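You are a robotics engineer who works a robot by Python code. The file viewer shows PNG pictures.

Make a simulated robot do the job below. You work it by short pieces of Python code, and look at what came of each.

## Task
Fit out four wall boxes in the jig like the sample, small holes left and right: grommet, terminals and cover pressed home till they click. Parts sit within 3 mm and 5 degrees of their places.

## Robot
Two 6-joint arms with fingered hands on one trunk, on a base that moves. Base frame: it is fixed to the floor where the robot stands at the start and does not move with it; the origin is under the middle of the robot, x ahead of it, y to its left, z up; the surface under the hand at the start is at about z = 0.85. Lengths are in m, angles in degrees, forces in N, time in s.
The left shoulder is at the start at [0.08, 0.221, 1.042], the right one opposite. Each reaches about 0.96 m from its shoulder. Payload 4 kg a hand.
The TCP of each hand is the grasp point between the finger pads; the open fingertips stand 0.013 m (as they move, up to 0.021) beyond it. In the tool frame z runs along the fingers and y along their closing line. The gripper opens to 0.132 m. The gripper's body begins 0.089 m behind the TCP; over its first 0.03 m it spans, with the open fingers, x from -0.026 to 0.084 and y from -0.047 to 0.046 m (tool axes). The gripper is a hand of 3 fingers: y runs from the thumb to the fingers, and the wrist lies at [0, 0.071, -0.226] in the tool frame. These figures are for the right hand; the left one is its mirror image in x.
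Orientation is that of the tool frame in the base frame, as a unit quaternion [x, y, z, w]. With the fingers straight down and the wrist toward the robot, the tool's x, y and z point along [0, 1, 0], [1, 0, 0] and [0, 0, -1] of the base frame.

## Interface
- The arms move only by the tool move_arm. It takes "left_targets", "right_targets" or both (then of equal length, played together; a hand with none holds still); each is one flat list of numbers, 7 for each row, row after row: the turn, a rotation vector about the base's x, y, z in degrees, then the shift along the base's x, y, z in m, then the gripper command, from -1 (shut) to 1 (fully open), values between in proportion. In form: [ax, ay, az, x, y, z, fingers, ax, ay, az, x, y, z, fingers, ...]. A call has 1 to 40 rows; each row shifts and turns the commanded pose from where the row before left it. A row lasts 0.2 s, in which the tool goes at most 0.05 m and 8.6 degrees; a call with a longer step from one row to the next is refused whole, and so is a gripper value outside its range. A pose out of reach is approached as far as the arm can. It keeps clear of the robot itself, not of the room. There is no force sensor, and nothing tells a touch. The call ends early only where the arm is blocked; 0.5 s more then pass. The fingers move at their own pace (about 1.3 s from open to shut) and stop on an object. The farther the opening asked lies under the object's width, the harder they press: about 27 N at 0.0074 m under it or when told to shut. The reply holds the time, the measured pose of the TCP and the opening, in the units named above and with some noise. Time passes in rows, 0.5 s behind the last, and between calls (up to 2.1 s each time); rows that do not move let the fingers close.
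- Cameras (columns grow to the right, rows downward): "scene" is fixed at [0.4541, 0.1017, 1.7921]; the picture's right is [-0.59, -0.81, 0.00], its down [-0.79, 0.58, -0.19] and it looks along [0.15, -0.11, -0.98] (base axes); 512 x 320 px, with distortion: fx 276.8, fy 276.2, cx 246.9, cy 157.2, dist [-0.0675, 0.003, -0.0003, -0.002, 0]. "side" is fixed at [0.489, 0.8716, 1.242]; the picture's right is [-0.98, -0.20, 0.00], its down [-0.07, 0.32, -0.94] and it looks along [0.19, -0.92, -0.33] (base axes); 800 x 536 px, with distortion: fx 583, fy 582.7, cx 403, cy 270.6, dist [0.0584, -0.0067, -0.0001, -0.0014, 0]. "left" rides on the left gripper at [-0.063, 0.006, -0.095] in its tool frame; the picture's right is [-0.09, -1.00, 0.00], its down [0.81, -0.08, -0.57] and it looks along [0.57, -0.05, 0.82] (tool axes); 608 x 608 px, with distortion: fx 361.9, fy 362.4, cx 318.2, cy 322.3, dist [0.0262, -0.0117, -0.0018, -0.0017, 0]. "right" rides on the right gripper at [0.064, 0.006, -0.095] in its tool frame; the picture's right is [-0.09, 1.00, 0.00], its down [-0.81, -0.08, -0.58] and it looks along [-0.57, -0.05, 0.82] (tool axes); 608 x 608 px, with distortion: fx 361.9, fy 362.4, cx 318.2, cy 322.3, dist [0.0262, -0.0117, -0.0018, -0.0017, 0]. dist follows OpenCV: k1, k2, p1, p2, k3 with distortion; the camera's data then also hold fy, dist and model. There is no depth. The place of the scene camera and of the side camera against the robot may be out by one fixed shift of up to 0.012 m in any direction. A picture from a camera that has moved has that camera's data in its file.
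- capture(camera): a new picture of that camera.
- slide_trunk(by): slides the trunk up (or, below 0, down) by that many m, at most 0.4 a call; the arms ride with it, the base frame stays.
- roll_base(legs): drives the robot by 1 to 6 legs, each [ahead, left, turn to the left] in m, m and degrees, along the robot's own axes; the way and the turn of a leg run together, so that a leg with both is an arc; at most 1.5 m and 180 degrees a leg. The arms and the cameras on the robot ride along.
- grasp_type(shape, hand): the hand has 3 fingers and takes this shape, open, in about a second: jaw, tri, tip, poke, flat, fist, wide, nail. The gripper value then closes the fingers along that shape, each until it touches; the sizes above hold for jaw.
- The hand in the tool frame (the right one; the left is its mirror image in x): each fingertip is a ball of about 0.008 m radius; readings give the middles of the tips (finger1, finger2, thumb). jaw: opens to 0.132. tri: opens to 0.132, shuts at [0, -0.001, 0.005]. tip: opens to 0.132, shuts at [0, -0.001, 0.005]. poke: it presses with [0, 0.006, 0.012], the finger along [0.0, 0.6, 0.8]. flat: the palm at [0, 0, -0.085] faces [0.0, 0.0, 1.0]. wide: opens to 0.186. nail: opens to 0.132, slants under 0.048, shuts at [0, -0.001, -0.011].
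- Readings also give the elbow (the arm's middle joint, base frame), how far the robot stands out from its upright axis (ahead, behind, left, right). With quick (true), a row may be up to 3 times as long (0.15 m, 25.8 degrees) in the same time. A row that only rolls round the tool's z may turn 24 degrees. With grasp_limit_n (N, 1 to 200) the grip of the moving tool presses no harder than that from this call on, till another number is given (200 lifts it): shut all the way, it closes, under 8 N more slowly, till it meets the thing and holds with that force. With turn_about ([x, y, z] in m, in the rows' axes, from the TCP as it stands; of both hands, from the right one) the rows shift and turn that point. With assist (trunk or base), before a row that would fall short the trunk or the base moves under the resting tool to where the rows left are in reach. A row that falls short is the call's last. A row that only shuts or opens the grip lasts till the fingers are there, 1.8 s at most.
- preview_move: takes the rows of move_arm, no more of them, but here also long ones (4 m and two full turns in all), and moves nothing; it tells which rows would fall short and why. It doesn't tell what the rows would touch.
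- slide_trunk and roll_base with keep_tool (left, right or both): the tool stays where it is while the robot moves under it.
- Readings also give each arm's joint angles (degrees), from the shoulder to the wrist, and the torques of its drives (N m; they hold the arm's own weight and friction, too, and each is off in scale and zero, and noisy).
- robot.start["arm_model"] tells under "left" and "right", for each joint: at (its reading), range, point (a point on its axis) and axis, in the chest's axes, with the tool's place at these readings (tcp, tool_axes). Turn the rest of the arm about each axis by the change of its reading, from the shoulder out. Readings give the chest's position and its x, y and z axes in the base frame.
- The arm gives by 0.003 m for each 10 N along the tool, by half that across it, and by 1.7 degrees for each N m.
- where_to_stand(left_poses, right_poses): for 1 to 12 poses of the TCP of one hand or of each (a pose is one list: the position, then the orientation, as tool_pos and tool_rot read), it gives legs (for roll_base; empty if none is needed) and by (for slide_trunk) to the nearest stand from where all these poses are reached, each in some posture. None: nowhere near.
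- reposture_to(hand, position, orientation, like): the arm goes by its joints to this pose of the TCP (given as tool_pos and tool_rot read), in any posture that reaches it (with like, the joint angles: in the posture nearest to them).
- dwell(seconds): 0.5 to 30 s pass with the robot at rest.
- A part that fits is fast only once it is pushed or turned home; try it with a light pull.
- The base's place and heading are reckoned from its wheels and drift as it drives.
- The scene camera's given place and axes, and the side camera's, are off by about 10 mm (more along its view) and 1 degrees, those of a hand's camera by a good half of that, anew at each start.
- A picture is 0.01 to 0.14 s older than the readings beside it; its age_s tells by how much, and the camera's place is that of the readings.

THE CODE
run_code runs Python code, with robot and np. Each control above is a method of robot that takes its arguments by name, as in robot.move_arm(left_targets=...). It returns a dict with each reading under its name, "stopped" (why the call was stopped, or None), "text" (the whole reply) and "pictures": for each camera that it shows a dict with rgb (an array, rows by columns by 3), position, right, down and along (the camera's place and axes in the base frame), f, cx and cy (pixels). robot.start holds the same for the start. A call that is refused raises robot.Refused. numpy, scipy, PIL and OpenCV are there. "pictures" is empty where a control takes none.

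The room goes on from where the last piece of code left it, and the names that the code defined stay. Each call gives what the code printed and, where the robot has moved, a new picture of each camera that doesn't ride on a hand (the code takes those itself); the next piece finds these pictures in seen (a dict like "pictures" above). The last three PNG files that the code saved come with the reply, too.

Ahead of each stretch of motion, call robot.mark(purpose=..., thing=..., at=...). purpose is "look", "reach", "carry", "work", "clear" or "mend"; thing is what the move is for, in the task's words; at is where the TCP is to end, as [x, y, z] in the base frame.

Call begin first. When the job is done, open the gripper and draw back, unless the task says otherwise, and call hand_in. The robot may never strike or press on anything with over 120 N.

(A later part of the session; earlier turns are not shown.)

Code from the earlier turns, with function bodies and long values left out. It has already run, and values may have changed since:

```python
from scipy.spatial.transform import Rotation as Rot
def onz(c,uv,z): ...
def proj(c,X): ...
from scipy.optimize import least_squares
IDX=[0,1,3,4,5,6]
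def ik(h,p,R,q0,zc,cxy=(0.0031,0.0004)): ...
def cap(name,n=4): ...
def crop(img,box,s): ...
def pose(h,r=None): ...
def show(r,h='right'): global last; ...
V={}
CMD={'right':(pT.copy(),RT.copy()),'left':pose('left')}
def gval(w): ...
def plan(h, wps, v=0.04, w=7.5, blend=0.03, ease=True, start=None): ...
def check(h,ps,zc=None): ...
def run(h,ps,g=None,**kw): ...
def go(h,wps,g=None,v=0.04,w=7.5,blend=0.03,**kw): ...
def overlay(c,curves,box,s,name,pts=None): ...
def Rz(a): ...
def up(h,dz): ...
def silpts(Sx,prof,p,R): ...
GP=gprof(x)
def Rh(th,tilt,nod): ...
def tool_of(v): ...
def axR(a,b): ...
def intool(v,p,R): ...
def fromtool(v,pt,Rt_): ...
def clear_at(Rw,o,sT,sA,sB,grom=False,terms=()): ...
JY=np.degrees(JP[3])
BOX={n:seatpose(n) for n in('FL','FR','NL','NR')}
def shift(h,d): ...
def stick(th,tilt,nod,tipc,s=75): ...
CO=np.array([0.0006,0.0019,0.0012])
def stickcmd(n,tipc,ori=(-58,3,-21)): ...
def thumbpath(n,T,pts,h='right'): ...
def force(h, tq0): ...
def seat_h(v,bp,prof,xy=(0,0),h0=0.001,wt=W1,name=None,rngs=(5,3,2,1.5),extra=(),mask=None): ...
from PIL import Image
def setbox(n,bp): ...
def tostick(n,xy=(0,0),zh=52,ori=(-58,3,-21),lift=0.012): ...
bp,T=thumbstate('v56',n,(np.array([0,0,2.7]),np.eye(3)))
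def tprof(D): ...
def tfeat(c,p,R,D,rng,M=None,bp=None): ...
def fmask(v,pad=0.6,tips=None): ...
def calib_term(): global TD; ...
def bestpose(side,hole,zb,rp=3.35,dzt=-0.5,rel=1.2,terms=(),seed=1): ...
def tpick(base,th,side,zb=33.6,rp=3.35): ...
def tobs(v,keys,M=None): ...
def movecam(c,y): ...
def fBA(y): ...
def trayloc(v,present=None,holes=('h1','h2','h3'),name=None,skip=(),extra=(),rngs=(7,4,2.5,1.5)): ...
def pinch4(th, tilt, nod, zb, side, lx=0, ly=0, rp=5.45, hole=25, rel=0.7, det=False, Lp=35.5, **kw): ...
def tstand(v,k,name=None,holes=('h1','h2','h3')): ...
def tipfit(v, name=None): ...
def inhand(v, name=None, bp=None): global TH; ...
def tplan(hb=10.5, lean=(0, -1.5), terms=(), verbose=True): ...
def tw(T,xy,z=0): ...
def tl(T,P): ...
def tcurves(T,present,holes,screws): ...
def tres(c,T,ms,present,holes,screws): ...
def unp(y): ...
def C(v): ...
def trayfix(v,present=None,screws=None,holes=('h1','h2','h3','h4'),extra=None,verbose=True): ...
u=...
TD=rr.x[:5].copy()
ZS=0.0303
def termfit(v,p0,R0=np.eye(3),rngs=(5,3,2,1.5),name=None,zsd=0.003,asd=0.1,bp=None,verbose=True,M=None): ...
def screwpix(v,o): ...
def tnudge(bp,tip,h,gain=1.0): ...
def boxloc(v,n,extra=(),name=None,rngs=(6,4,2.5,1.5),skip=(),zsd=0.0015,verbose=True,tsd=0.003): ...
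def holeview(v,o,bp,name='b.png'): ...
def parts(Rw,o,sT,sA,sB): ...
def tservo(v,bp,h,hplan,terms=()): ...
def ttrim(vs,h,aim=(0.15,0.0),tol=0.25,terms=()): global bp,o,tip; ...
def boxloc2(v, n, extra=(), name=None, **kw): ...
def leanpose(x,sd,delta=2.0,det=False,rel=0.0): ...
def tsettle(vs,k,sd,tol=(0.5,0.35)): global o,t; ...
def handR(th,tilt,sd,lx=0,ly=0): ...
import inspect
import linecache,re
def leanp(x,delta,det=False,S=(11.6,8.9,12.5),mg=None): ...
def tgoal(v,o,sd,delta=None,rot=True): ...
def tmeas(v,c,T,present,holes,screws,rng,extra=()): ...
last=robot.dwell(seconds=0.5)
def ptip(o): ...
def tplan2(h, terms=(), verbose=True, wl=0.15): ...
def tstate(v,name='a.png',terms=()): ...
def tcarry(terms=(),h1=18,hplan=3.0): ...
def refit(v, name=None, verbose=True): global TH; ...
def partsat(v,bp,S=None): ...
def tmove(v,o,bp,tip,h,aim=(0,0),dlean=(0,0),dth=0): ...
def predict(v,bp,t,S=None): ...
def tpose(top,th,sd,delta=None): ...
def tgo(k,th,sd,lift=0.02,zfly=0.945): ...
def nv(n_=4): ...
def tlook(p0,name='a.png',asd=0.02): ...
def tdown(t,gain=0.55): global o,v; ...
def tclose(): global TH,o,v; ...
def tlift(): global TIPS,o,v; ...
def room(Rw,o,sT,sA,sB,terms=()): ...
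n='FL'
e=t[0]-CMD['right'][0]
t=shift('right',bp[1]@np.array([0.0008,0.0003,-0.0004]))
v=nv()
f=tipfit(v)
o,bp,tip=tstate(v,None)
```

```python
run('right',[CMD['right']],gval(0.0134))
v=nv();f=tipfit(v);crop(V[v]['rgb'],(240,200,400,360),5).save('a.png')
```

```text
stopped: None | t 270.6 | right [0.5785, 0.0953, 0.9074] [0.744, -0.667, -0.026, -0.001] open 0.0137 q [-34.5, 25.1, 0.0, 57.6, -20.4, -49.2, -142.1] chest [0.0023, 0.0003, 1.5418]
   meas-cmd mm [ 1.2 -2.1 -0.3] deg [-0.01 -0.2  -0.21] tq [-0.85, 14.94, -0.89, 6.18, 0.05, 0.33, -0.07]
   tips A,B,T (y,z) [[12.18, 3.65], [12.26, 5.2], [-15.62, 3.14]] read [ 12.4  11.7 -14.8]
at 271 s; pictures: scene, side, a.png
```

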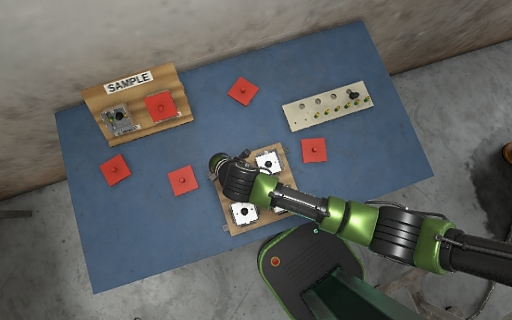

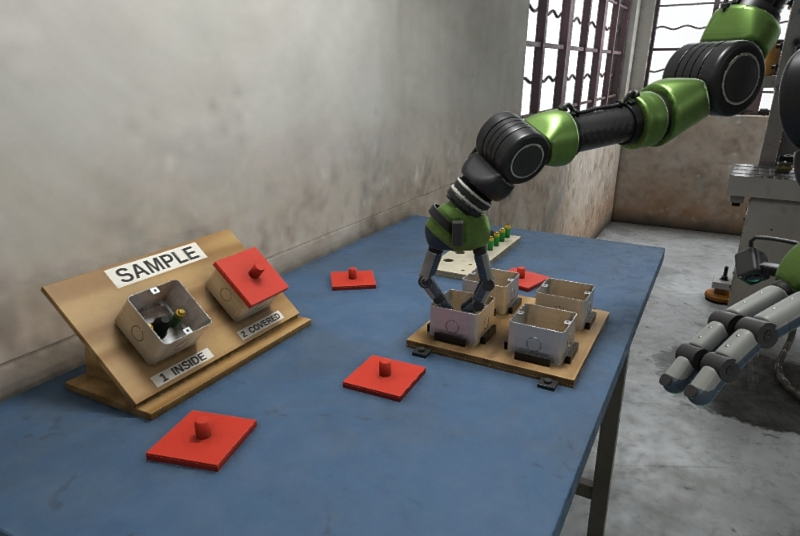

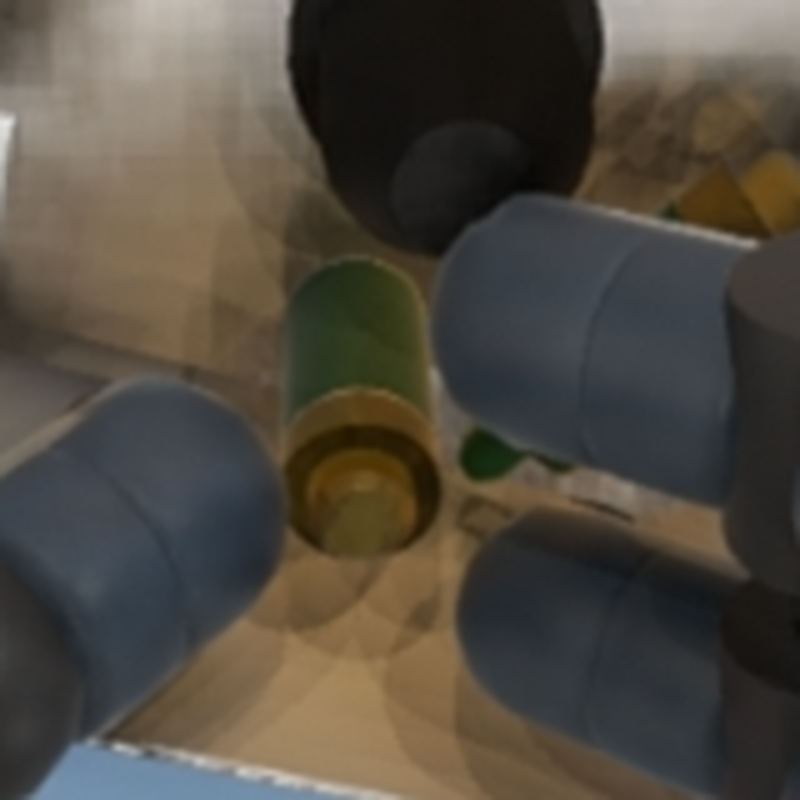

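```python
def tseat(v,bp,ty,h0=0.0025,name=None,asd=0.03):
    c=C(v);hp=bp[0]+bp[1]@[0,ty/1000,0.0];M=fmask(v);pr=tprof(TD);x=np.array([h0,0,0,0,0.])
    def pz(y): R=bp[1]@axR(y[1],y[2]);return hp+R[:,2]*y[0]+bp[1]@[y[3],y[4],0],R
    t=np.linspace(0,2*np.pi,36,endpoint=False);ST=np.c_[0.00285*np.cos(t),0.00285*np.sin(t),0*t+ZS]
    for it,rng in enumerate((5,3,2,1.5)):
        p,R=pz(x);A,E,kd=tfeat(c,p,R,TD,rng,M,bp);z=(silpts(A,pr,p,R)-p)@R[:,2];w=np.where((kd==2)|(z<0.0001),1,np.where(z>0.0267,0.5,0.25))
        def f(y):
            p,R=pz(y);return np.r_[np.sum((proj(c,silpts(A,pr,p,R))-E)*A[:,5:7],1)*w,y[1:3]/asd*0.5,y[3:]/0.0001*0.5]
        rr=least_squares(f,x,loss='cauchy',f_scale=0.4 if rng<3 else 1,x_scale=[1e-3,.03,.03,1e-3,1e-3]);x=rr.x
    p,R=pz(x);print(v,'terminal at y',ty,'base height %.2f'%(x[0]*1000),'lean',np.degrees(R[:,2]@bp[1][:,:2]).round(1),'off',(x[3:]*1000).round(2),'res %.2f n %d'%(np.median(np.abs(rr.fun)),len(A)))
    if name:
        uv=proj(c,silpts(A,pr,p,R));m=proj(c,p+R@[0,0,.015])[0].astype(int);overlay(c,[(uv,'red')],np.r_[m-50,m+50],6,name)
    return p,R
def boxex(n,terms): return [(GP,BOX[n][0]+[0,0,0.0013],BOX[n][1])]+[(tprof(TD)+[(0.004,0.027),(0.004,0.031)],BOX[n][0]+BOX[n][1]@[0,ty/1000,0.002],BOX[n][1]) for ty in terms]
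bp=boxloc2(v,n,boxex(n,[25]));ot=tseat(v,bp,25,name='a.png')
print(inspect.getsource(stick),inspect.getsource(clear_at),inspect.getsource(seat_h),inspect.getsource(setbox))
for ori in ((-58,3,-21),(-30,3,-21),(0,3,-21),(-90,0,-25),(-58,0,-25),(-17,-4,-21),(-17,4,-21),(20,-4,-21),(20,4,-21)):
    for ty in (25,-25):
        Rw,o_=stick(*ori,(0,ty-np.sign(ty)*0.8,32));print(ori,ty,parts(Rw,o_,75,74,74)[0].round(1),'fingers',(o_+Rw@[0,74,5]).round(0),end=' | ')
    print()
```

```text
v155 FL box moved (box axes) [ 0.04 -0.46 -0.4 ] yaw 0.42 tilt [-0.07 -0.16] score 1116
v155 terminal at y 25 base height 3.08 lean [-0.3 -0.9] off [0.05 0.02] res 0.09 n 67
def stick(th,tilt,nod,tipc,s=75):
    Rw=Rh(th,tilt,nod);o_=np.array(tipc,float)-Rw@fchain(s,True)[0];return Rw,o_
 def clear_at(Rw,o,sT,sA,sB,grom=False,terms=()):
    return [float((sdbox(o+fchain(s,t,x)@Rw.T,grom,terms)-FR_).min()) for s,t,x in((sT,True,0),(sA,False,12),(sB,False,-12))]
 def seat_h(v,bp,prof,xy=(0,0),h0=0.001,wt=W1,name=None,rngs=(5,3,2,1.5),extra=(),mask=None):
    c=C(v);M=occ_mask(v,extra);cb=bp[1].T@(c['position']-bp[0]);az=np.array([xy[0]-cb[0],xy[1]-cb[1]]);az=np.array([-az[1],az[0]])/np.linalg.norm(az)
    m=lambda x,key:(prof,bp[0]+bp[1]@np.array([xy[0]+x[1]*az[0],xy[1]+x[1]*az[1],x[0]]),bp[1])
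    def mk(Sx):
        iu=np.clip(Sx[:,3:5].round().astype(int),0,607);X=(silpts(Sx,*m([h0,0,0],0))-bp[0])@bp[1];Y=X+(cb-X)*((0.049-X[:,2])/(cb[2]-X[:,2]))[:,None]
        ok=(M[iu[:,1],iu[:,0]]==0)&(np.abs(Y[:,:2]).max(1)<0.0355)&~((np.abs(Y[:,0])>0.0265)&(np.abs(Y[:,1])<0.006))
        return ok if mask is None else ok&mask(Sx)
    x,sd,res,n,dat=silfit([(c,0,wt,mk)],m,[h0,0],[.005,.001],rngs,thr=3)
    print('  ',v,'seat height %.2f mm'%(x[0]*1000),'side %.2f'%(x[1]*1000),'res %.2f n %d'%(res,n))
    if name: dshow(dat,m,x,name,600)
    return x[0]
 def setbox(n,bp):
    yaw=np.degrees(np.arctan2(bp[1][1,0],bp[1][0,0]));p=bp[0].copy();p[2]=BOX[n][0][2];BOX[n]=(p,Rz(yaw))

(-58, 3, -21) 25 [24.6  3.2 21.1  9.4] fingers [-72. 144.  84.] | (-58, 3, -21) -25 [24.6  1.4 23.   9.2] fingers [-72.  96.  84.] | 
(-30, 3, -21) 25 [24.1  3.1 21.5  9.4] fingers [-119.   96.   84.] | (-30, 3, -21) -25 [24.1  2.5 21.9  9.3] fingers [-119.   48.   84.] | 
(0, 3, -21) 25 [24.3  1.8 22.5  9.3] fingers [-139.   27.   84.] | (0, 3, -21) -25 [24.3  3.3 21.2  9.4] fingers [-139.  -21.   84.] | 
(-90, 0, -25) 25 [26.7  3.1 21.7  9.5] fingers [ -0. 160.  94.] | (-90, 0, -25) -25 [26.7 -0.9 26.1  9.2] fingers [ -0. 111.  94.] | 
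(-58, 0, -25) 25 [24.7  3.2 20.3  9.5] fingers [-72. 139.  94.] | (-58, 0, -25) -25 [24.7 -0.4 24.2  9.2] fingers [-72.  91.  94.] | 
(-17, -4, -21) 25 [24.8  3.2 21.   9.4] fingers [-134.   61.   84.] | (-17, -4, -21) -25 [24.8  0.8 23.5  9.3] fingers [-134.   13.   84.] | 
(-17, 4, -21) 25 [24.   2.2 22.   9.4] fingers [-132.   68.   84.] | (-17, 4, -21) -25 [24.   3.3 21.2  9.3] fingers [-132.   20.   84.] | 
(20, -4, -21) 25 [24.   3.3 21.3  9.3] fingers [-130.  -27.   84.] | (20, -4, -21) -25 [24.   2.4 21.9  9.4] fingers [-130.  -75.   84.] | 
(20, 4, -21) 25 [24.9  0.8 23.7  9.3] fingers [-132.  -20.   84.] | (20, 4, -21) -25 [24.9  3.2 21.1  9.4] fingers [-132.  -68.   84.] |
at 271 s; pictures: a.png
```

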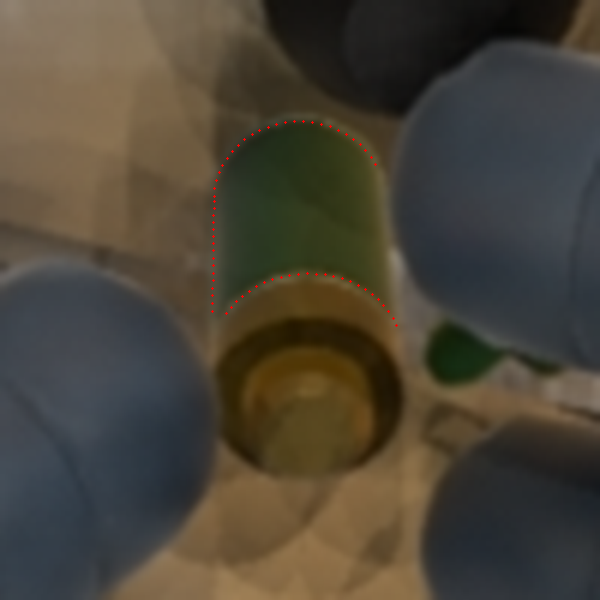

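```python
setbox(n,bp)
ORIP={25:(15,-4,-21),-25:(-17,4,-21)}
def tpress_go(n,ty,ori=None):
    global v,bp,T
    ori=ori or ORIP[ty];y=ty-np.sign(ty)*1.0
    ps,gs,cl=tostick(n,(0,y),60,ori,lift=0.016);ps=ps+[stickcmd(n,(0,y,53),ori),stickcmd(n,(0,y,48),ori)];gs=gs+[1,1]
    print(len(ps),cl.min(1).round(1));assert cl[2:].min()>3
    assert check('right',ps+[stickcmd(n,(0,y,26),ori)])<1e-3
    robot.mark(purpose='reach',thing='terminal',at=list(map(float,ps[-1][0])))
    run('right',ps,gs,grasp_limit_n=200)
def tpress_look(n,terms,name='a.png'):
    v=nv();bp=boxloc2(v,n,boxex(n,terms),name);tp,tR=tool_of(v);T=bp[1].T@(tp+tR@np.array([0,-0.0749,0.004])-bp[0])*1000
    print('   thumb ball in box',T.round(2));return v,bp,T
tpress_go(n,25);v,bp,T=tpress_look(n,[25]);ot=tseat(v,bp,25,name='b.png')
Image.fromarray(np.clip(V[v]['rgb'],0,255).astype(np.uint8)).save('c.png')
```

```text
11 [ 3.3  6.2  9.  11.6 13.6 15.  15.8 12.4  8.7]
ik err 0.0000 min [ -35.   25.   58.  -20.  -74. -144.] max [ -35.   26.   67.   -8.  -50. -141.]
stopped: None | t 273.2 | right [0.5098, 0.1, 0.942] [-0.689, 0.701, 0.152, -0.104] open 0.1316 q [-34.7, 25.3, 0.0, 64.4, -8.8, -72.1, -141.7] chest [0.0022, 0.0004, 1.5418]
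   meas-cmd mm [ 0.6 -2.8  0. ] deg [-0.35 -0.07 -0.21] tq [0.06, 15.65, -1.26, 6.6, -0.1, 0.27, 0.1]
v156 FL box moved (box axes) [-0.13 -0.54 -0.25] yaw -0.17 tilt [-0.05  0.36] score 1111
   thumb ball in box [-1.05 22.69 48.65]
v156 terminal at y 25 base height 4.02 lean [-0.  -1.2] off [-0.3   0.02] res 0.13 n 80
at 273 s; pictures: scene, side, a.png, b.png, c.png
```

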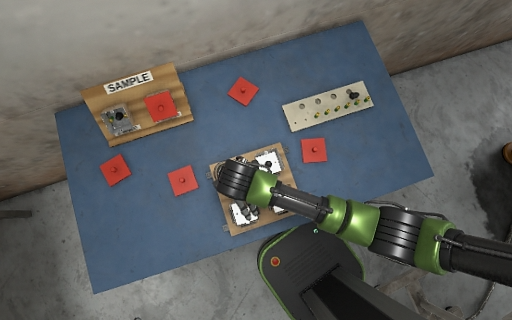

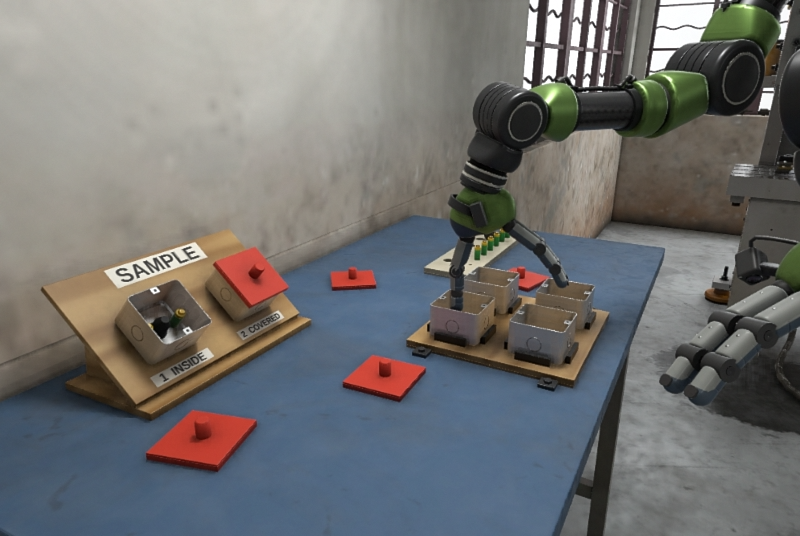

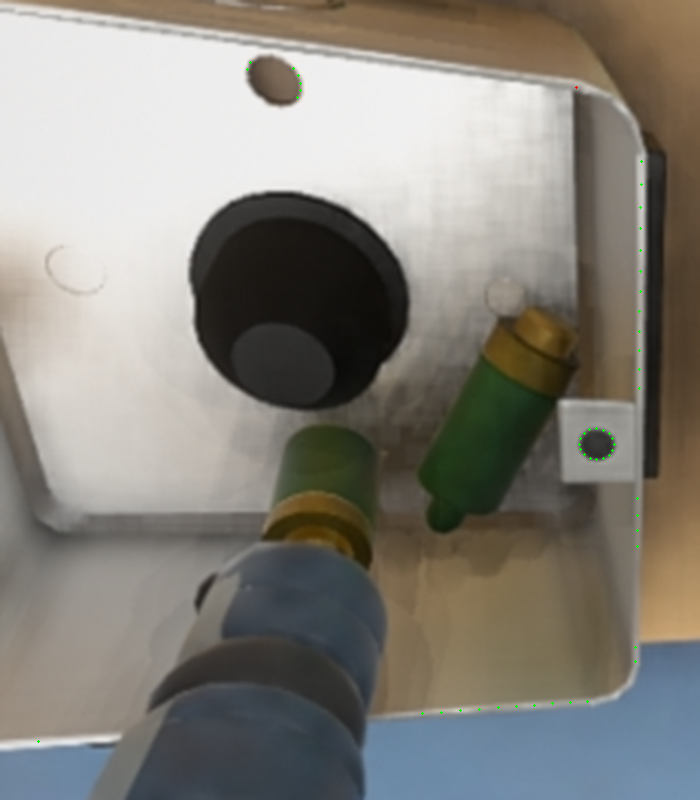

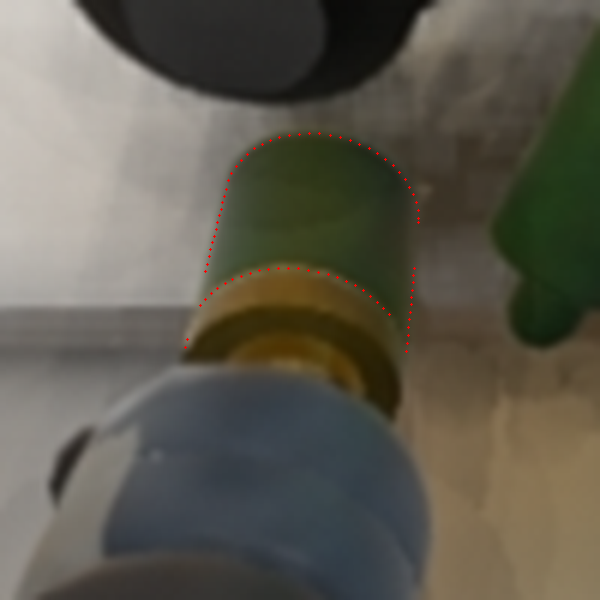

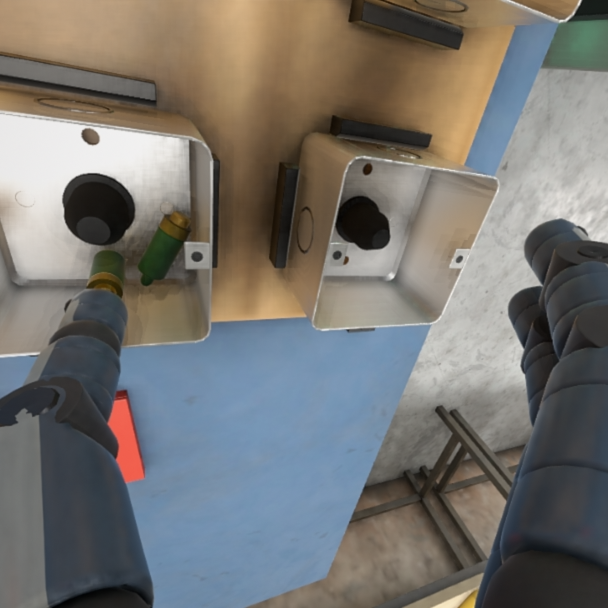

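```python
def tpress(n,ty,terms,zend=27):
    global v,bp,T
    tq0=np.array(last['right_joint torques']);c0=CMD['right'];y=ty-np.sign(ty)*0.8
    ps=thumbpath(n,T,[(0,y,z) for z in (42,38,34,30,zend)])
    robot.mark(purpose='work',thing='terminal',at=list(map(float,ps[-1][0])))
    run('right',ps);print('force',force('right',tq0))
    v,bp,T2=tpress_look(n,terms,None);tseat(v,bp,ty,0.0015,'a.png')
    z0=c0[0][2]-CMD['right'][0][2];ps=[up('right',z) for z in (0.006,0.014,z0)]
    robot.mark(purpose='clear',thing='terminal',at=list(map(float,ps[-1][0])))
    run('right',ps)
    v,bp,T=tpress_look(n,terms,None);tseat(v,bp,ty,0.0015,'b.png')
tpress(n,25,[25])
```

```text
stopped: None | t 274.8 | right [0.5131, 0.1031, 0.9281] [-0.691, 0.704, 0.138, -0.087] open 0.1316 q [-35.0, 25.4, 0.0, 61.8, -10.5, -67.8, -140.2] chest [0.0003, 0.0005, 1.5409]
   meas-cmd mm [ 2.5 -0.9  7.8] deg [-0.16 -2.61 -0.42] tq [-1.16, 7.38, -1.19, 0.8, 0.43, 0.19, 0.1]
force [ 0.8606 -2.322  16.3039]
v157 FL box moved (box axes) [ 2.01 -1.01 -0.36] yaw -0.11 tilt [-0.02  0.24] score 1098
   thumb ball in box [ 4.16 25.8  38.03]
v157 terminal at y 25 base height 2.64 lean [ 1.1 -0.7] off [0.01 0.01] res 0.10 n 84
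stopped: None | t 276.0 | right [0.511, 0.1015, 0.9427] [-0.69, 0.701, 0.15, -0.102] open 0.1308 q [-34.7, 25.6, 0.0, 64.0, -8.9, -71.9, -141.6] chest [0.0018, 0.0021, 1.5421]
   meas-cmd mm [ 0.4 -2.5  0.7] deg [-0.34 -0.4  -0.14] tq [0.17, 16.47, -1.06, 6.65, 0.08, 0.24, -0.04]
v158 FL box moved (box axes) [ 0.02 -0.71 -0.81] yaw -0.24 tilt [-0.03  0.24] score 1097
   thumb ball in box [ 0.32 24.3  49.67]
v158 terminal at y 25 base height 2.90 lean [-0.4 -1.4] off [0.03 0.01] res 0.15 n 71
at 276 s; pictures: scene, side, a.png, b.png
```

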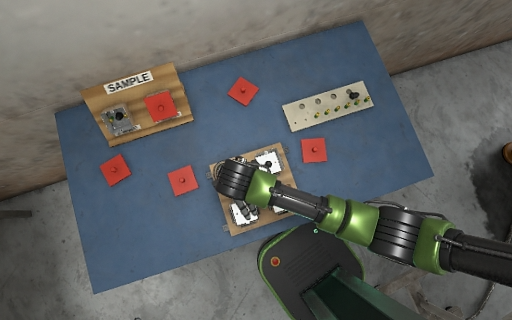

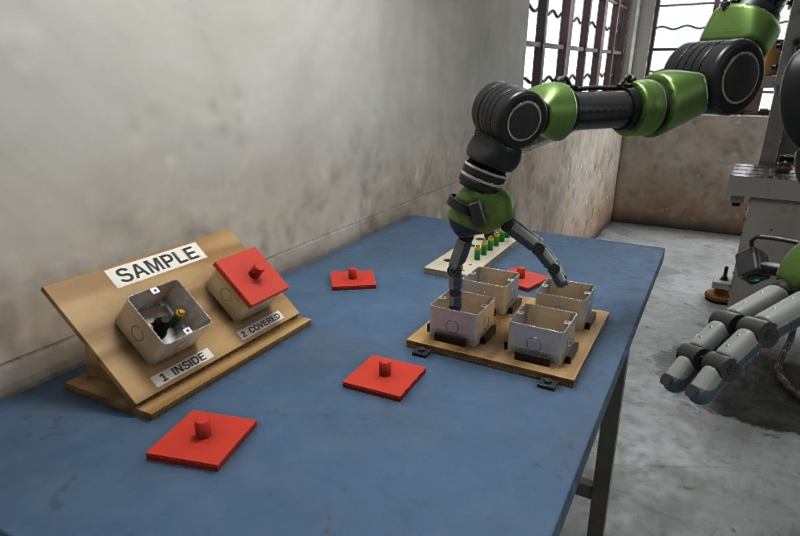

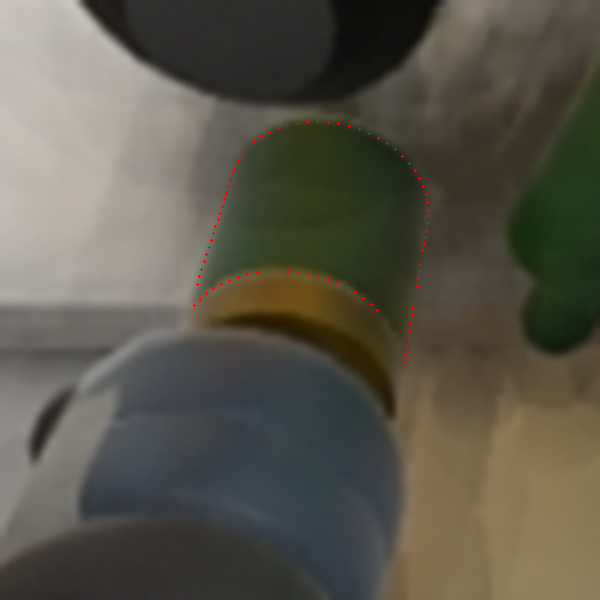

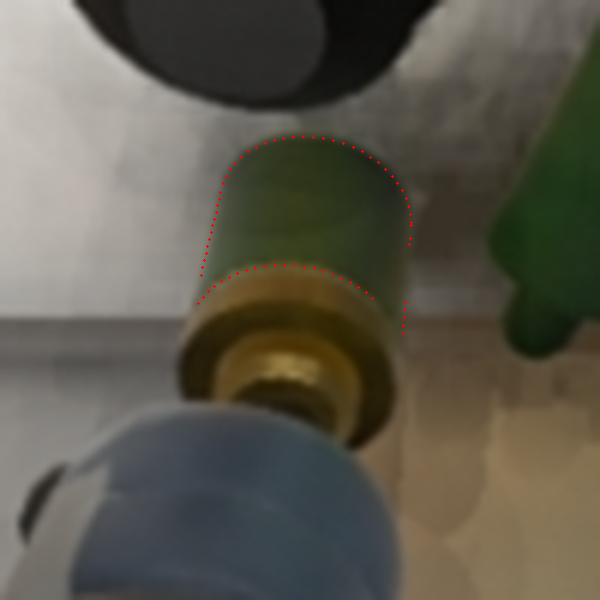

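```python
def ikq(p,R,zc,q0=None):
    q,e,pts=ik('right',np.array(p),R,q0 if q0 is not None else np.array(last['right_joint angles']),zc);return ('ok ' if e<5e-4 else 'NO%.3f '%e)+str(np.round(q[IDX]).astype(int).tolist())+' el %.2f'%pts[3][2]
pg=BOX['FL'][0]+[0,0,0.030]
for zc in (1.54,1.45,1.35,1.25):
    for ln_ in (30,38,45):
        print(zc,ln_,'grip',ikq(pg,Rh(JY,ln_,0),zc),' up',ikq(pg+[0,0,.07],Rh(JY,ln_,0),zc),' pour',ikq((0.715,0.0,0.888),Rh(JY,ln_-90,0),zc),ikq((0.75,0.11,0.888),Rh(JY,ln_-90,0),zc))
cs=cap('scene',6);V['Snow']=cs;crop(cs['rgb'],(60,30,440,260),3.2).save('a.png')
```

```text
1.54 30 grip NO0.033 [-43, 48, 12, -53, -64, -105] el 1.32  up NO0.007 [-43, 52, 12, -51, -73, -111] el 1.34  pour NO0.045 [-10, 27, 39, 53, -12, -172] el 1.22 NO0.056 [-19, 41, 12, -14, 12, -102] el 1.28
1.54 38 grip NO0.052 [-44, 47, 12, -55, -67, -108] el 1.32  up NO0.026 [-44, 52, 12, -53, -75, -114] el 1.34  pour NO0.027 [-10, 29, 36, 47, -12, -172] el 1.23 NO0.049 [-20, 43, 12, -5, 7, -116] el 1.29
1.54 45 grip NO0.068 [-45, 47, 12, -56, -69, -110] el 1.31  up NO0.042 [-45, 52, 12, -55, -77, -116] el 1.34  pour NO0.013 [-11, 32, 31, 43, -11, -172] el 1.24 NO0.045 [-21, 44, 11, 26, 3, -151] el 1.30
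1.45 30 grip NO0.001 [-43, 54, 12, -51, -75, -113] el 1.26  up ok [-43, 43, 46, -48, -90, -131] el 1.20  pour NO0.010 [-7, 23, 54, 55, -23, -172] el 1.12 NO0.016 [-18, 37, 33, 57, -9, -172] el 1.17
1.45 38 grip NO0.019 [-44, 54, 12, -53, -77, -115] el 1.26  up ok [-44, 53, 24, -52, -88, -126] el 1.26  pour ok [-8, 25, 55, 42, -25, -165] el 1.13 NO0.001 [-18, 42, 25, 52, -9, -172] el 1.20
1.45 45 grip NO0.035 [-45, 53, 12, -55, -79, -118] el 1.26  up NO0.013 [-45, 58, 12, -55, -86, -123] el 1.28  pour ok [-10, 25, 58, 25, -29, -152] el 1.13 ok [-20, 43, 27, 14, -13, -138] el 1.20
1.35 30 grip ok [-43, 42, 52, -48, -94, -135] el 1.10  up ok [-43, 43, 62, -50, -101, -143] el 1.10  pour ok [-6, 21, 73, 39, -35, -153] el 1.01 ok [-17, 32, 56, 30, -24, -143] el 1.05
1.35 38 grip ok [-44, 49, 36, -52, -93, -133] el 1.13  up ok [-44, 48, 51, -54, -101, -143] el 1.13  pour ok [-8, 22, 76, 26, -40, -146] el 1.02 ok [-18, 33, 58, 14, -30, -133] el 1.06
1.35 45 grip NO0.005 [-45, 60, 12, -55, -89, -125] el 1.20  up ok [-45, 53, 38, -57, -101, -141] el 1.16  pour ok [-10, 24, 77, 16, -45, -142] el 1.02 ok [-20, 35, 58, 5, -36, -129] el 1.07
1.25 30 grip ok [-43, 44, 65, -50, -103, -146] el 1.01  up ok [-43, 48, 70, -52, -109, -153] el 1.03  pour ok [-6, 22, 87, 29, -48, -140] el 0.92 ok [-17, 32, 73, 18, -39, -130] el 0.95
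1.25 38 grip ok [-44, 48, 55, -54, -104, -147] el 1.03  up ok [-44, 51, 61, -57, -109, -155] el 1.05  pour ok [-8, 25, 89, 20, -55, -138] el 0.93 ok [-18, 34, 73, 10, -46, -128] el 0.96
1.25 45 grip ok [-45, 52, 44, -58, -104, -146] el 1.05  up ok [-45, 54, 52, -60, -109, -155] el 1.06  pour ok [-10, 27, 89, 13, -60, -137] el 0.93 ok [-20, 37, 72, 4, -52, -127] el 0.97
at 276 s; pictures: a.png
```

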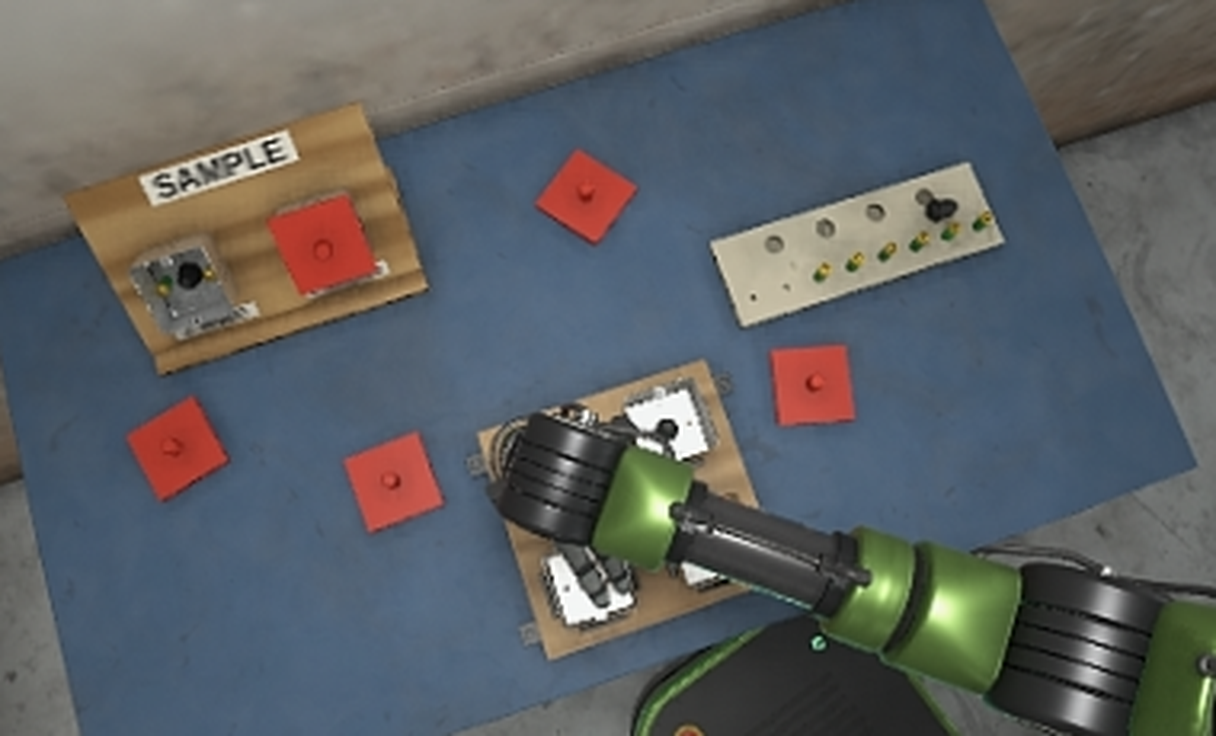

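```python
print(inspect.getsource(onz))
S_=C('S');f=lambda u,w,z=0.849:onz(S_,np.array([u/3.2+60,w/3.2+30]),z)
E1,E2=f(1195,466),f(985,540);E3=onz(S_,np.array([93,293.]),0.849);E4=onz(S_,np.array([55,114.]),0.849)
print('near edge',E1,E2,E3,'far left',E4,'far right',f(985,0))
pl,Rl=pose('left');print(pl,CMD['left'][0],[ (pl+Rl@np.array(x)).round(3).tolist() for x in last['left_fingertips']],last['left_elbow'],last['left_joint angles'])
E1=np.ravel(E1);E3=np.ravel(E3);u=(E3-E1)[:2];u/=np.linalg.norm(u);nrm=np.array([u[1],-u[0]])
print([round(float(((pl+Rl@np.array(x))[:2]-E1[:2])@nrm),3) for x in last['left_fingertips']])
for nm,uv in dict(c3=(815,382),c2=(586,191),c1=(390,481),c0=(172,448)).items(): print(nm,np.ravel(f(*uv,0.876)).round(4))
print('jig',[np.ravel(f(*uv,0.861)).round(3).tolist() for uv in ((477,433),(705,361))],'sample',[np.ravel(f(*uv,0.86)).round(3).tolist() for uv in ((160,374),(428,288))])
```

```text
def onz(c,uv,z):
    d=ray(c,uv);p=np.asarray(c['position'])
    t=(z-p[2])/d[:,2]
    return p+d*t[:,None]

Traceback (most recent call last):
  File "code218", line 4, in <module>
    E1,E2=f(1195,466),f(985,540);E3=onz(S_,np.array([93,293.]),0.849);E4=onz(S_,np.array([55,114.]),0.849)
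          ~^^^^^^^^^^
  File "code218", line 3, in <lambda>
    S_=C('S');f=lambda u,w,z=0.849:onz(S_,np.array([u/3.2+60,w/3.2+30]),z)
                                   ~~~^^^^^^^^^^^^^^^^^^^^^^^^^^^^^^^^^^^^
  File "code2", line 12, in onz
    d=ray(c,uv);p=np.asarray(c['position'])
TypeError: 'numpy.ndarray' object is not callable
at 276 s; pictures: none, as the robot has not moved
```

```python
import ast
def restore(name):
    for kk in reversed([x for x in linecache.cache if x.startswith('code')]):
        src=''.join(linecache.cache[kk][2])
        try: tr=ast.parse(src)
        except Exception: continue
        for nd in reversed(tr.body):
            if isinstance(nd,ast.FunctionDef) and nd.name==name:
                exec(compile(ast.Module([nd],[]),kk,'exec'),globals());return kk
print(restore('ray'))
defs=set()
for kk in [x for x in linecache.cache if x.startswith('code')]:
    try: defs|={nd.name for nd in ast.parse(''.join(linecache.cache[kk][2])).body if isinstance(nd,ast.FunctionDef)}
    except Exception: pass
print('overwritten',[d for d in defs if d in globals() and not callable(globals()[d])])
S_=C('S');fS=lambda u,w,z=0.849:onz(S_,np.array([[u/3.2+60,w/3.2+30]]),z)[0]
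E1=fS(1195,466);E3=onz(S_,np.array([[93,293.]]),0.849)[0];E4=onz(S_,np.array([[55,114.]]),0.849)[0]
print('near edge',E1,E3,'far left',E4,'far right',fS(985,0))
pl,Rl=pose('left');print(pl,CMD['left'][0],[ (pl+Rl@np.array(x)).round(3).tolist() for x in last['left_fingertips']],last['left_elbow'],last['left_joint angles'])
ue=(E3-E1)[:2];ue/=np.linalg.norm(ue);nrm_=np.array([ue[1],-ue[0]])
print([round(float(((pl+Rl@np.array(x))[:2]-E1[:2])@nrm_),3) for x in last['left_fingertips']])
for nm,uv in dict(c3=(815,382),c2=(586,191),c1=(390,481),c0=(172,448)).items(): print(nm,fS(*uv,0.876).round(4))
print('jig',[fS(*uv,0.861).round(3).tolist() for uv in ((477,433),(705,361))],'sample',[fS(*uv,0.86).round(3).tolist() for uv in ((160,374),(428,288))])
```

```text
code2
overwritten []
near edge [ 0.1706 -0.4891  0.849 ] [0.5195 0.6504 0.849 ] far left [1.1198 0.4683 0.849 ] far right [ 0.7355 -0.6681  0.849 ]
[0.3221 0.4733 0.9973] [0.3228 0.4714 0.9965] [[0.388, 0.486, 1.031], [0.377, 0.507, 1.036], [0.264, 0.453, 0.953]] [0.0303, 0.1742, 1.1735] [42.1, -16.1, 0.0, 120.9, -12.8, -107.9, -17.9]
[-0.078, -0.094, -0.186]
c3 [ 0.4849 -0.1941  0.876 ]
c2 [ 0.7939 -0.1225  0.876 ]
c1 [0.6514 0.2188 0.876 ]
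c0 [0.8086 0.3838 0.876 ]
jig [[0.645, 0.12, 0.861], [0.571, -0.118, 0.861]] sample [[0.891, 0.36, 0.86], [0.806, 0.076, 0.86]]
at 276 s; pictures: none, as the robot has not moved
```

```python
setbox('FL',boxloc2('v154','FL',boxex('FL',[25])))
Rg=Rh(JY+0.4,38,0);pg=BOX['FL'][0]+BOX['FL'][1]@[0.0005,0.003,0.034]+CO
robot.mark(purpose='mend',thing='wall box with the toppled terminal',at=list(map(float,pg)))
go('right',[up('right',0.035)],v=0.018)
r=robot.slide_trunk(by=-0.19,keep_tool='right');show(r);print(r['stopped'],((pose('right')[0]-CMD['right'][0])*1000).round(1),r['chest position'])
CMD['left']=pose('left')
```

```text
v154 FL box moved (box axes) [ 0.05  0.   -0.41] yaw -0.00 tilt [-0.07 -0.16] score 1473
ik err 0.0000 min [ -35.   26.   65.   -8.  -77. -143.] max [ -35.   26.   69.   -8.  -73. -142.]
stopped: None | t 277.2 | right [0.5116, 0.101, 0.9768] [-0.69, 0.701, 0.15, -0.103] open 0.1318 q [-34.6, 25.3, 0.0, 70.3, -8.6, -77.8, -142.7] chest [0.0023, 0.0022, 1.5422]
   meas-cmd mm [ 1.  -3.  -0.2] deg [-0.42 -0.32 -0.12] tq [-0.09, 16.39, -1.14, 7.31, 0.06, 0.21, -0.01]
stopped: None | t 280.5 | right [0.5132, 0.1011, 0.978] [-0.69, 0.701, 0.151, -0.102] open 0.1318 q [-34.6, 32.5, 0.0, 91.3, -8.7, -105.7, -146.9] chest [0.0028, 0.0011, 1.352]
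None [ 2.6 -2.9  1. ] [0.0028, 0.0011, 1.352]
at 281 s; pictures: scene, side
```

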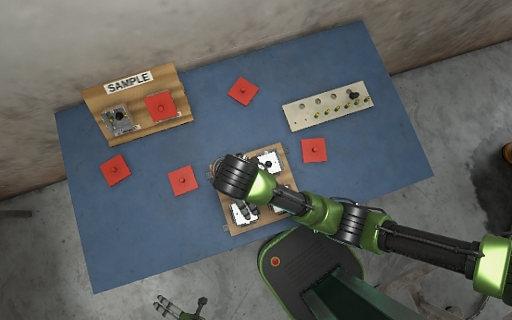

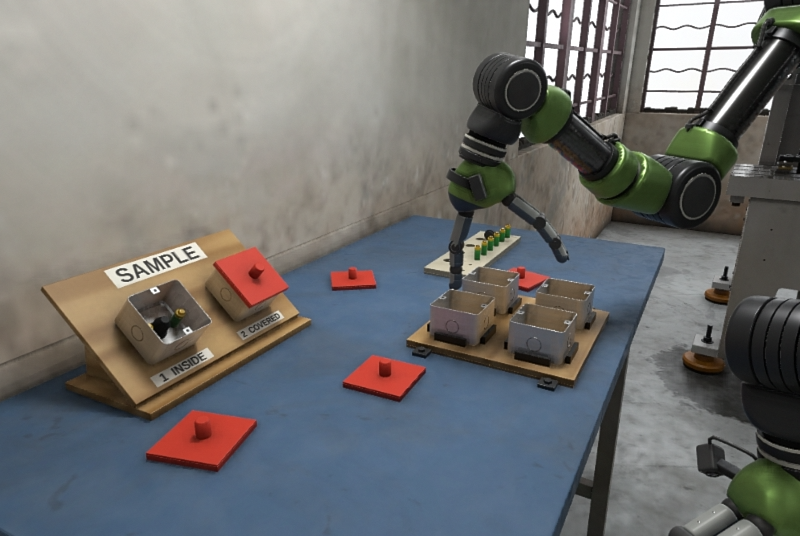

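```python
CMD['right']=(CMD['right'][0],CMD['right'][1])
def lowest(ps,w):
    s=w*500+8.5;pts=np.array([[12,s,5],[-12,s,5],[0,-s,4]])/1000
    return np.array([((p+pts@R.T)[:,2]).min()-0.009 for p,R in ps]).round(3)
ps=plan('right',[(pg+[0,0,0.058],Rg),(pg+[0,0,0.012],Rg)],v=0.022,w=7,blend=0.012);print(len(ps),lowest(ps,0.105));assert check('right',ps)<1e-3
run('right',ps,gval(0.100),grasp_limit_n=200)
v=nv();bp=boxloc2(v,'FL',boxex('FL',[25]),'a.png');tseat(v,bp,25,0.0015,'b.png')
tp,tR=tool_of(v);print('tcp in box',bp[1].T@(tp-bp[0])*1000,(bp[1].T@tR).round(3))
Image.fromarray(np.clip(V[v]['rgb'],0,255).astype(np.uint8)).save('c.png')
```

```text
10 [0.942 0.941 0.941 0.941 0.941 0.942 0.937 0.919 0.898 0.889]
ik err 0.0000 min [ -45.   34.   38.  -53. -105. -148.] max [ -36.   50.   88.  -13.  -94. -134.]
stopped: None | t 283.1 | right [0.5744, 0.0812, 0.9097] [-0.567, 0.756, -0.195, -0.261] open 0.0998 q [-44.4, 48.7, 0.0, 40.2, -52.7, -94.9, -135.4] chest [0.0034, 0.0021, 1.3512]
   meas-cmd mm [ 2.  -1.7  0.2] deg [-0.02  0.07  0.07] tq [0.16, 20.9, -1.23, 6.07, -0.54, 0.03, -0.11]
v159 FL box moved (box axes) [ 0.28 -0.36 -0.18] yaw -0.15 tilt [-0.17  0.2 ] score 1680
v159 terminal at y 25 base height 1.82 lean [ 0.  -0.1] off [ 0.01 -0.  ] res 0.05 n 65
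tcp in box [ 1.3911  1.9247 46.2718] [[ 0.005 -1.     0.001]
 [-0.789 -0.005 -0.615]
 [ 0.615  0.002 -0.789]]
at 283 s; pictures: scene, side, a.png, b.png, c.png
```

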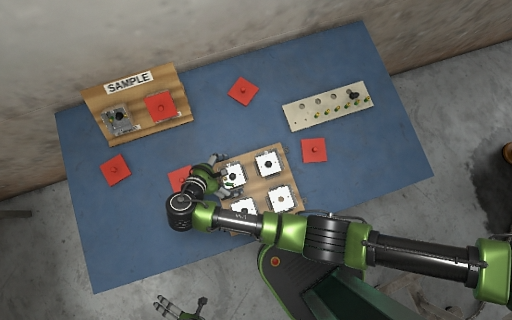

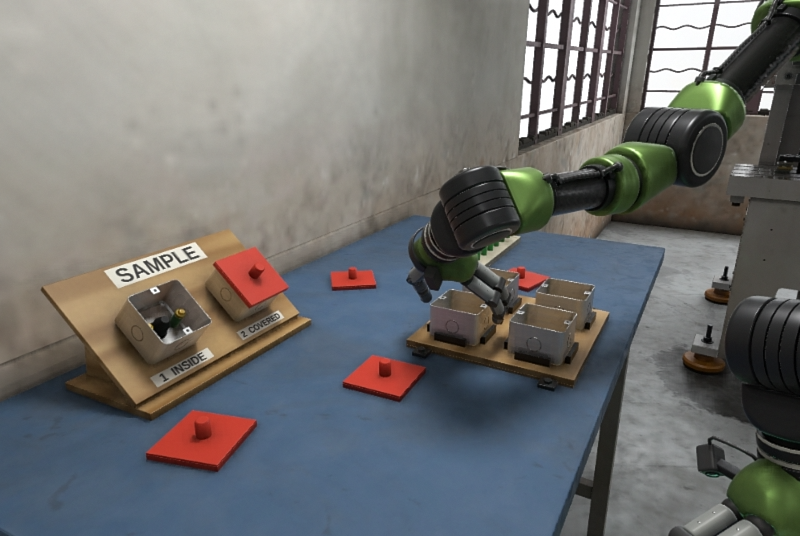

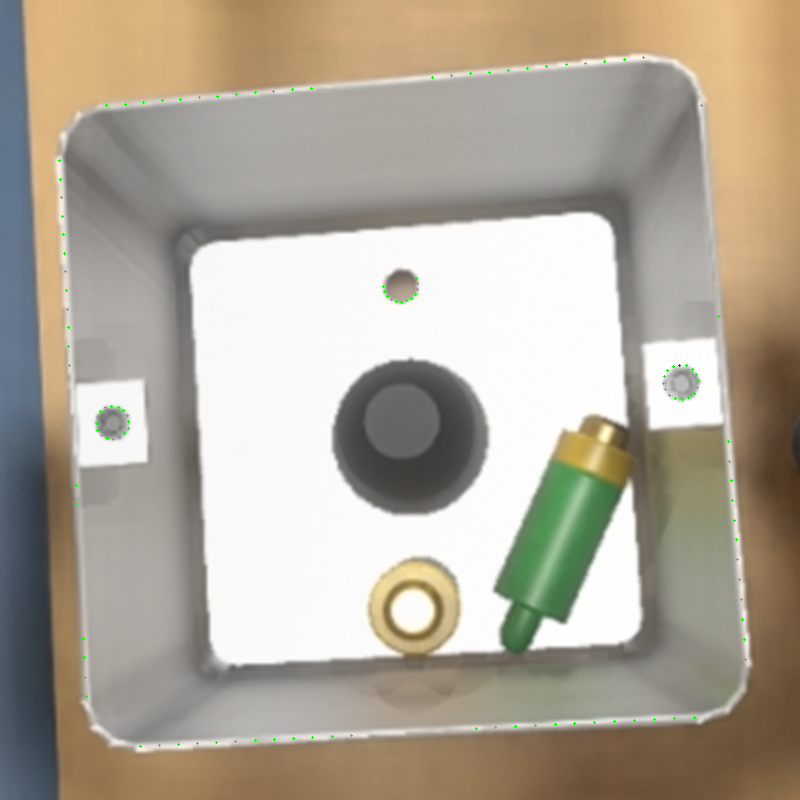

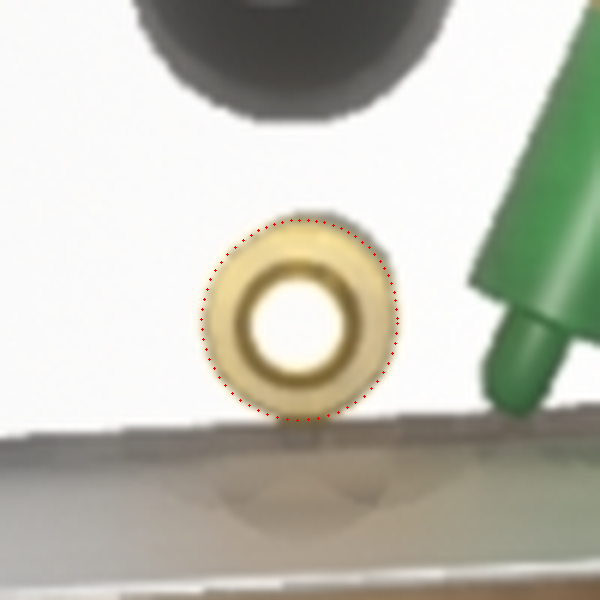

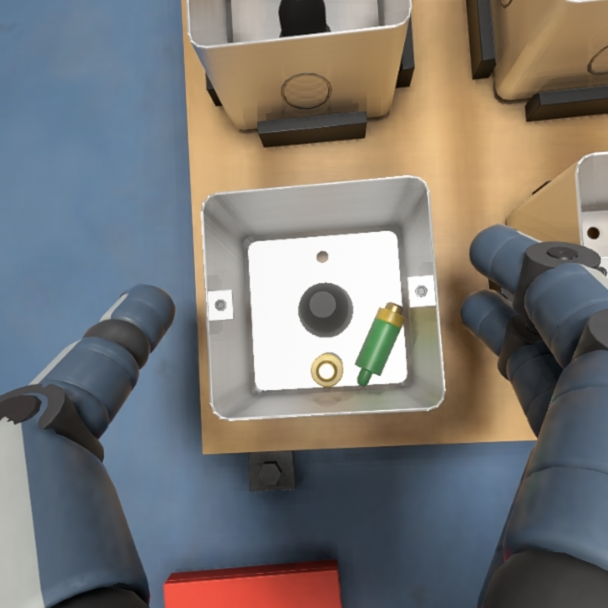

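```python
t=shift('right',bp[1]@np.array([-0.0012,0.001,-0.012]))
run('right',[shift('right',bp[1]@np.array([-0.0012,0.001,-0.006])),t,t],[gval(0.095),gval(0.09),gval(0.085)])
run('right',[t],gval(0.062))
GRIPCMD=CMD['right'];vg=nv();bpg=boxloc2(vg,'FL',boxex('FL',[25]));BH=intool(vg,*bpg);print(last['right_fingertips'])
run('right',[up('right',z) for z in (0.003,0.01,0.025,0.045,0.06)])
v=nv();Image.fromarray(np.clip(V[v]['rgb'],0,255).astype(np.uint8)).save('c.png')
def heldbox(v,name=None):
    keep=BOX['FL'];BOX['FL']=fromtool(v,*BH)
    try: b=boxloc(v,'FL',boxex('FL',[25]),name)
    finally: BOX['FL']=keep
    return b
b=heldbox(v)
```

```text
stopped: None | t 284.2 | right [0.5734, 0.0833, 0.8974] [-0.567, 0.756, -0.196, -0.261] open 0.0849 q [-44.6, 49.5, 0.0, 36.7, -52.4, -93.4, -133.1] chest [0.0034, 0.002, 1.3512]
   meas-cmd mm [ 1.8 -0.9 -0.1] deg [-0.11  0.01  0.1 ] tq [0.09, 20.53, -1.32, 6.7, -0.58, -0.11, -0.13]
stopped: None | t 285.7 | right [0.573, 0.083, 0.8977] [-0.566, 0.758, -0.195, -0.261] open 0.0683 q [-44.6, 49.6, 0.0, 36.6, -52.5, -93.4, -133.0] chest [0.0039, 0.0019, 1.3512]
   meas-cmd mm [ 1.4 -1.2  0.2] deg [-0.01 -0.01 -0.15] tq [-1.38, 21.11, -1.51, 6.24, -0.28, -0.4, -0.16]
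v160 FL box moved (box axes) [-0.03  0.14  1.17] yaw -0.14 tilt [-0.45  0.16] score 1696
[[0.0113, 0.043, 0.005], [-0.012, 0.0431, 0.0054], [0.0002, -0.044, 0.0039]]
stopped: None | t 287.3 | right [0.573, 0.0823, 0.958] [-0.567, 0.757, -0.196, -0.259] open 0.0683 q [-44.5, 47.9, 0.0, 49.8, -53.5, -100.1, -142.3] chest [0.0035, 0.0021, 1.3512]
   meas-cmd mm [ 1.4 -1.9  0.5] deg [ 0.04 -0.19  0.08] tq [0.2, 22.42, -1.31, 6.71, -0.95, -0.14, -0.18]
v161 FL box shift [ 0.08 -0.13 -0.08] yaw 0.13 tilt [-0.25  0.06] {'hR': (12, 0.08), 'lN': (7, 0.31), 'rim': (72, 0.05)}
at 287 s; pictures: scene, side, c.png
```

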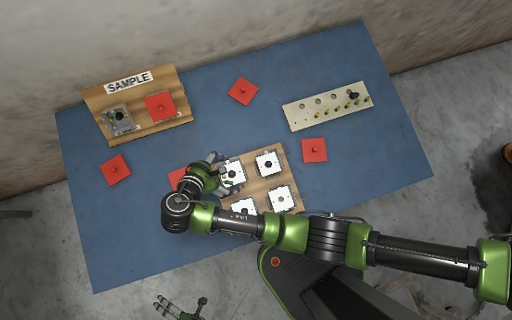

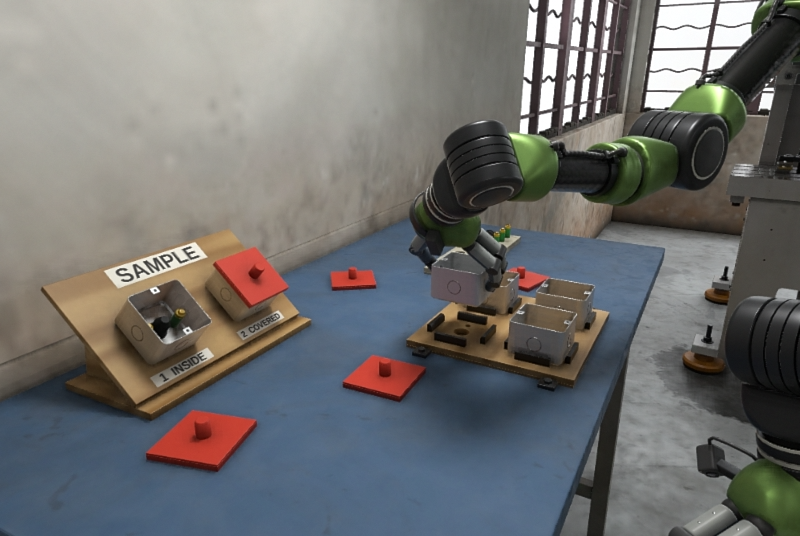

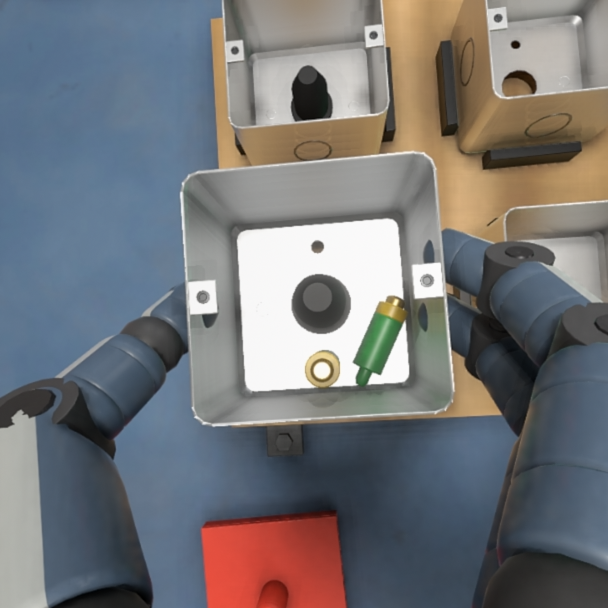

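```python
BH=intool(v,*b);RJ=Rz(JY);OJ=np.r_[BOX['FL'][0][:2],0.849]
def pourpose(psi,y,h,x=0.125):
    Rb=RJ@Rot.from_euler('x',psi,degrees=True).as_matrix();edge=np.array([0,-0.0377,-0.0005 if psi<=90 else 0.049]);e0=np.array([0,-0.0377,-0.0005])
    pb=OJ+RJ@[x,y,0]-Rb@e0;pb[2]=0.849+h-(Rb@edge)[2]
    Rt_=Rb@BH[1].T;return pb-Rt_@BH[0]+CO,Rt_
w1=pourpose(10,-0.035,0.062,0.10);w2=pourpose(45,-0.04,0.03);w3=pourpose(75,-0.04,0.007)
ps=plan('right',[w1,w2,w3],v=0.025,w=6,blend=0.015);print(len(ps));assert check('right',ps+[pourpose(90,-0.04,0.002),pourpose(90,0.06,0.002)])<1e-3
robot.mark(purpose='mend',thing='wall box with the toppled terminal',at=list(map(float,w3[0])))
run('right',ps)
v=nv();Image.fromarray(np.clip(V[v]['rgb'],0,255).astype(np.uint8)).save('c.png');b=heldbox(v)
print('edge height',[round((b[0]+b[1]@[x_,-0.0377,0])[2]-0.849,4) for x_ in (-0.03,0.03)],'psi',np.degrees(np.arccos(b[1][2,2])))
crop(cap('side',4)['rgb'],(300,200,500,350),5).save('b.png')
```

```text
16
ik err 0.0000 min [ -43.   14.   39.  -52.  -98. -148.] max [  -5.   55.   90.   28.  -38. -135.]
stopped: None | t 291.7 | right [0.674, -0.018, 0.9059] [-0.569, 0.758, 0.191, 0.256] open 0.0683 q [-10.6, 19.3, 0.0, 89.9, 8.4, -57.2, -140.4] chest [0.0033, 0.0009, 1.3527]
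   meas-cmd mm [ 0.9 -2.1  0.2] deg [-0.13 -0.21 -0.03] tq [-0.42, 14.88, -1.59, 8.47, 0.36, 0.94, 0.17]
v162 FL box shift [-0.11  0.17 -0.24] yaw 0.25 tilt [-0.6   0.03] {'hR': (12, 0.11), 'lN': (8, 0.15), 'rim': (67, 0.22)}
edge height [np.float64(0.0068), np.float64(0.0071)] psi 74.24923369837276
at 292 s; pictures: scene, side, c.png, b.png
```

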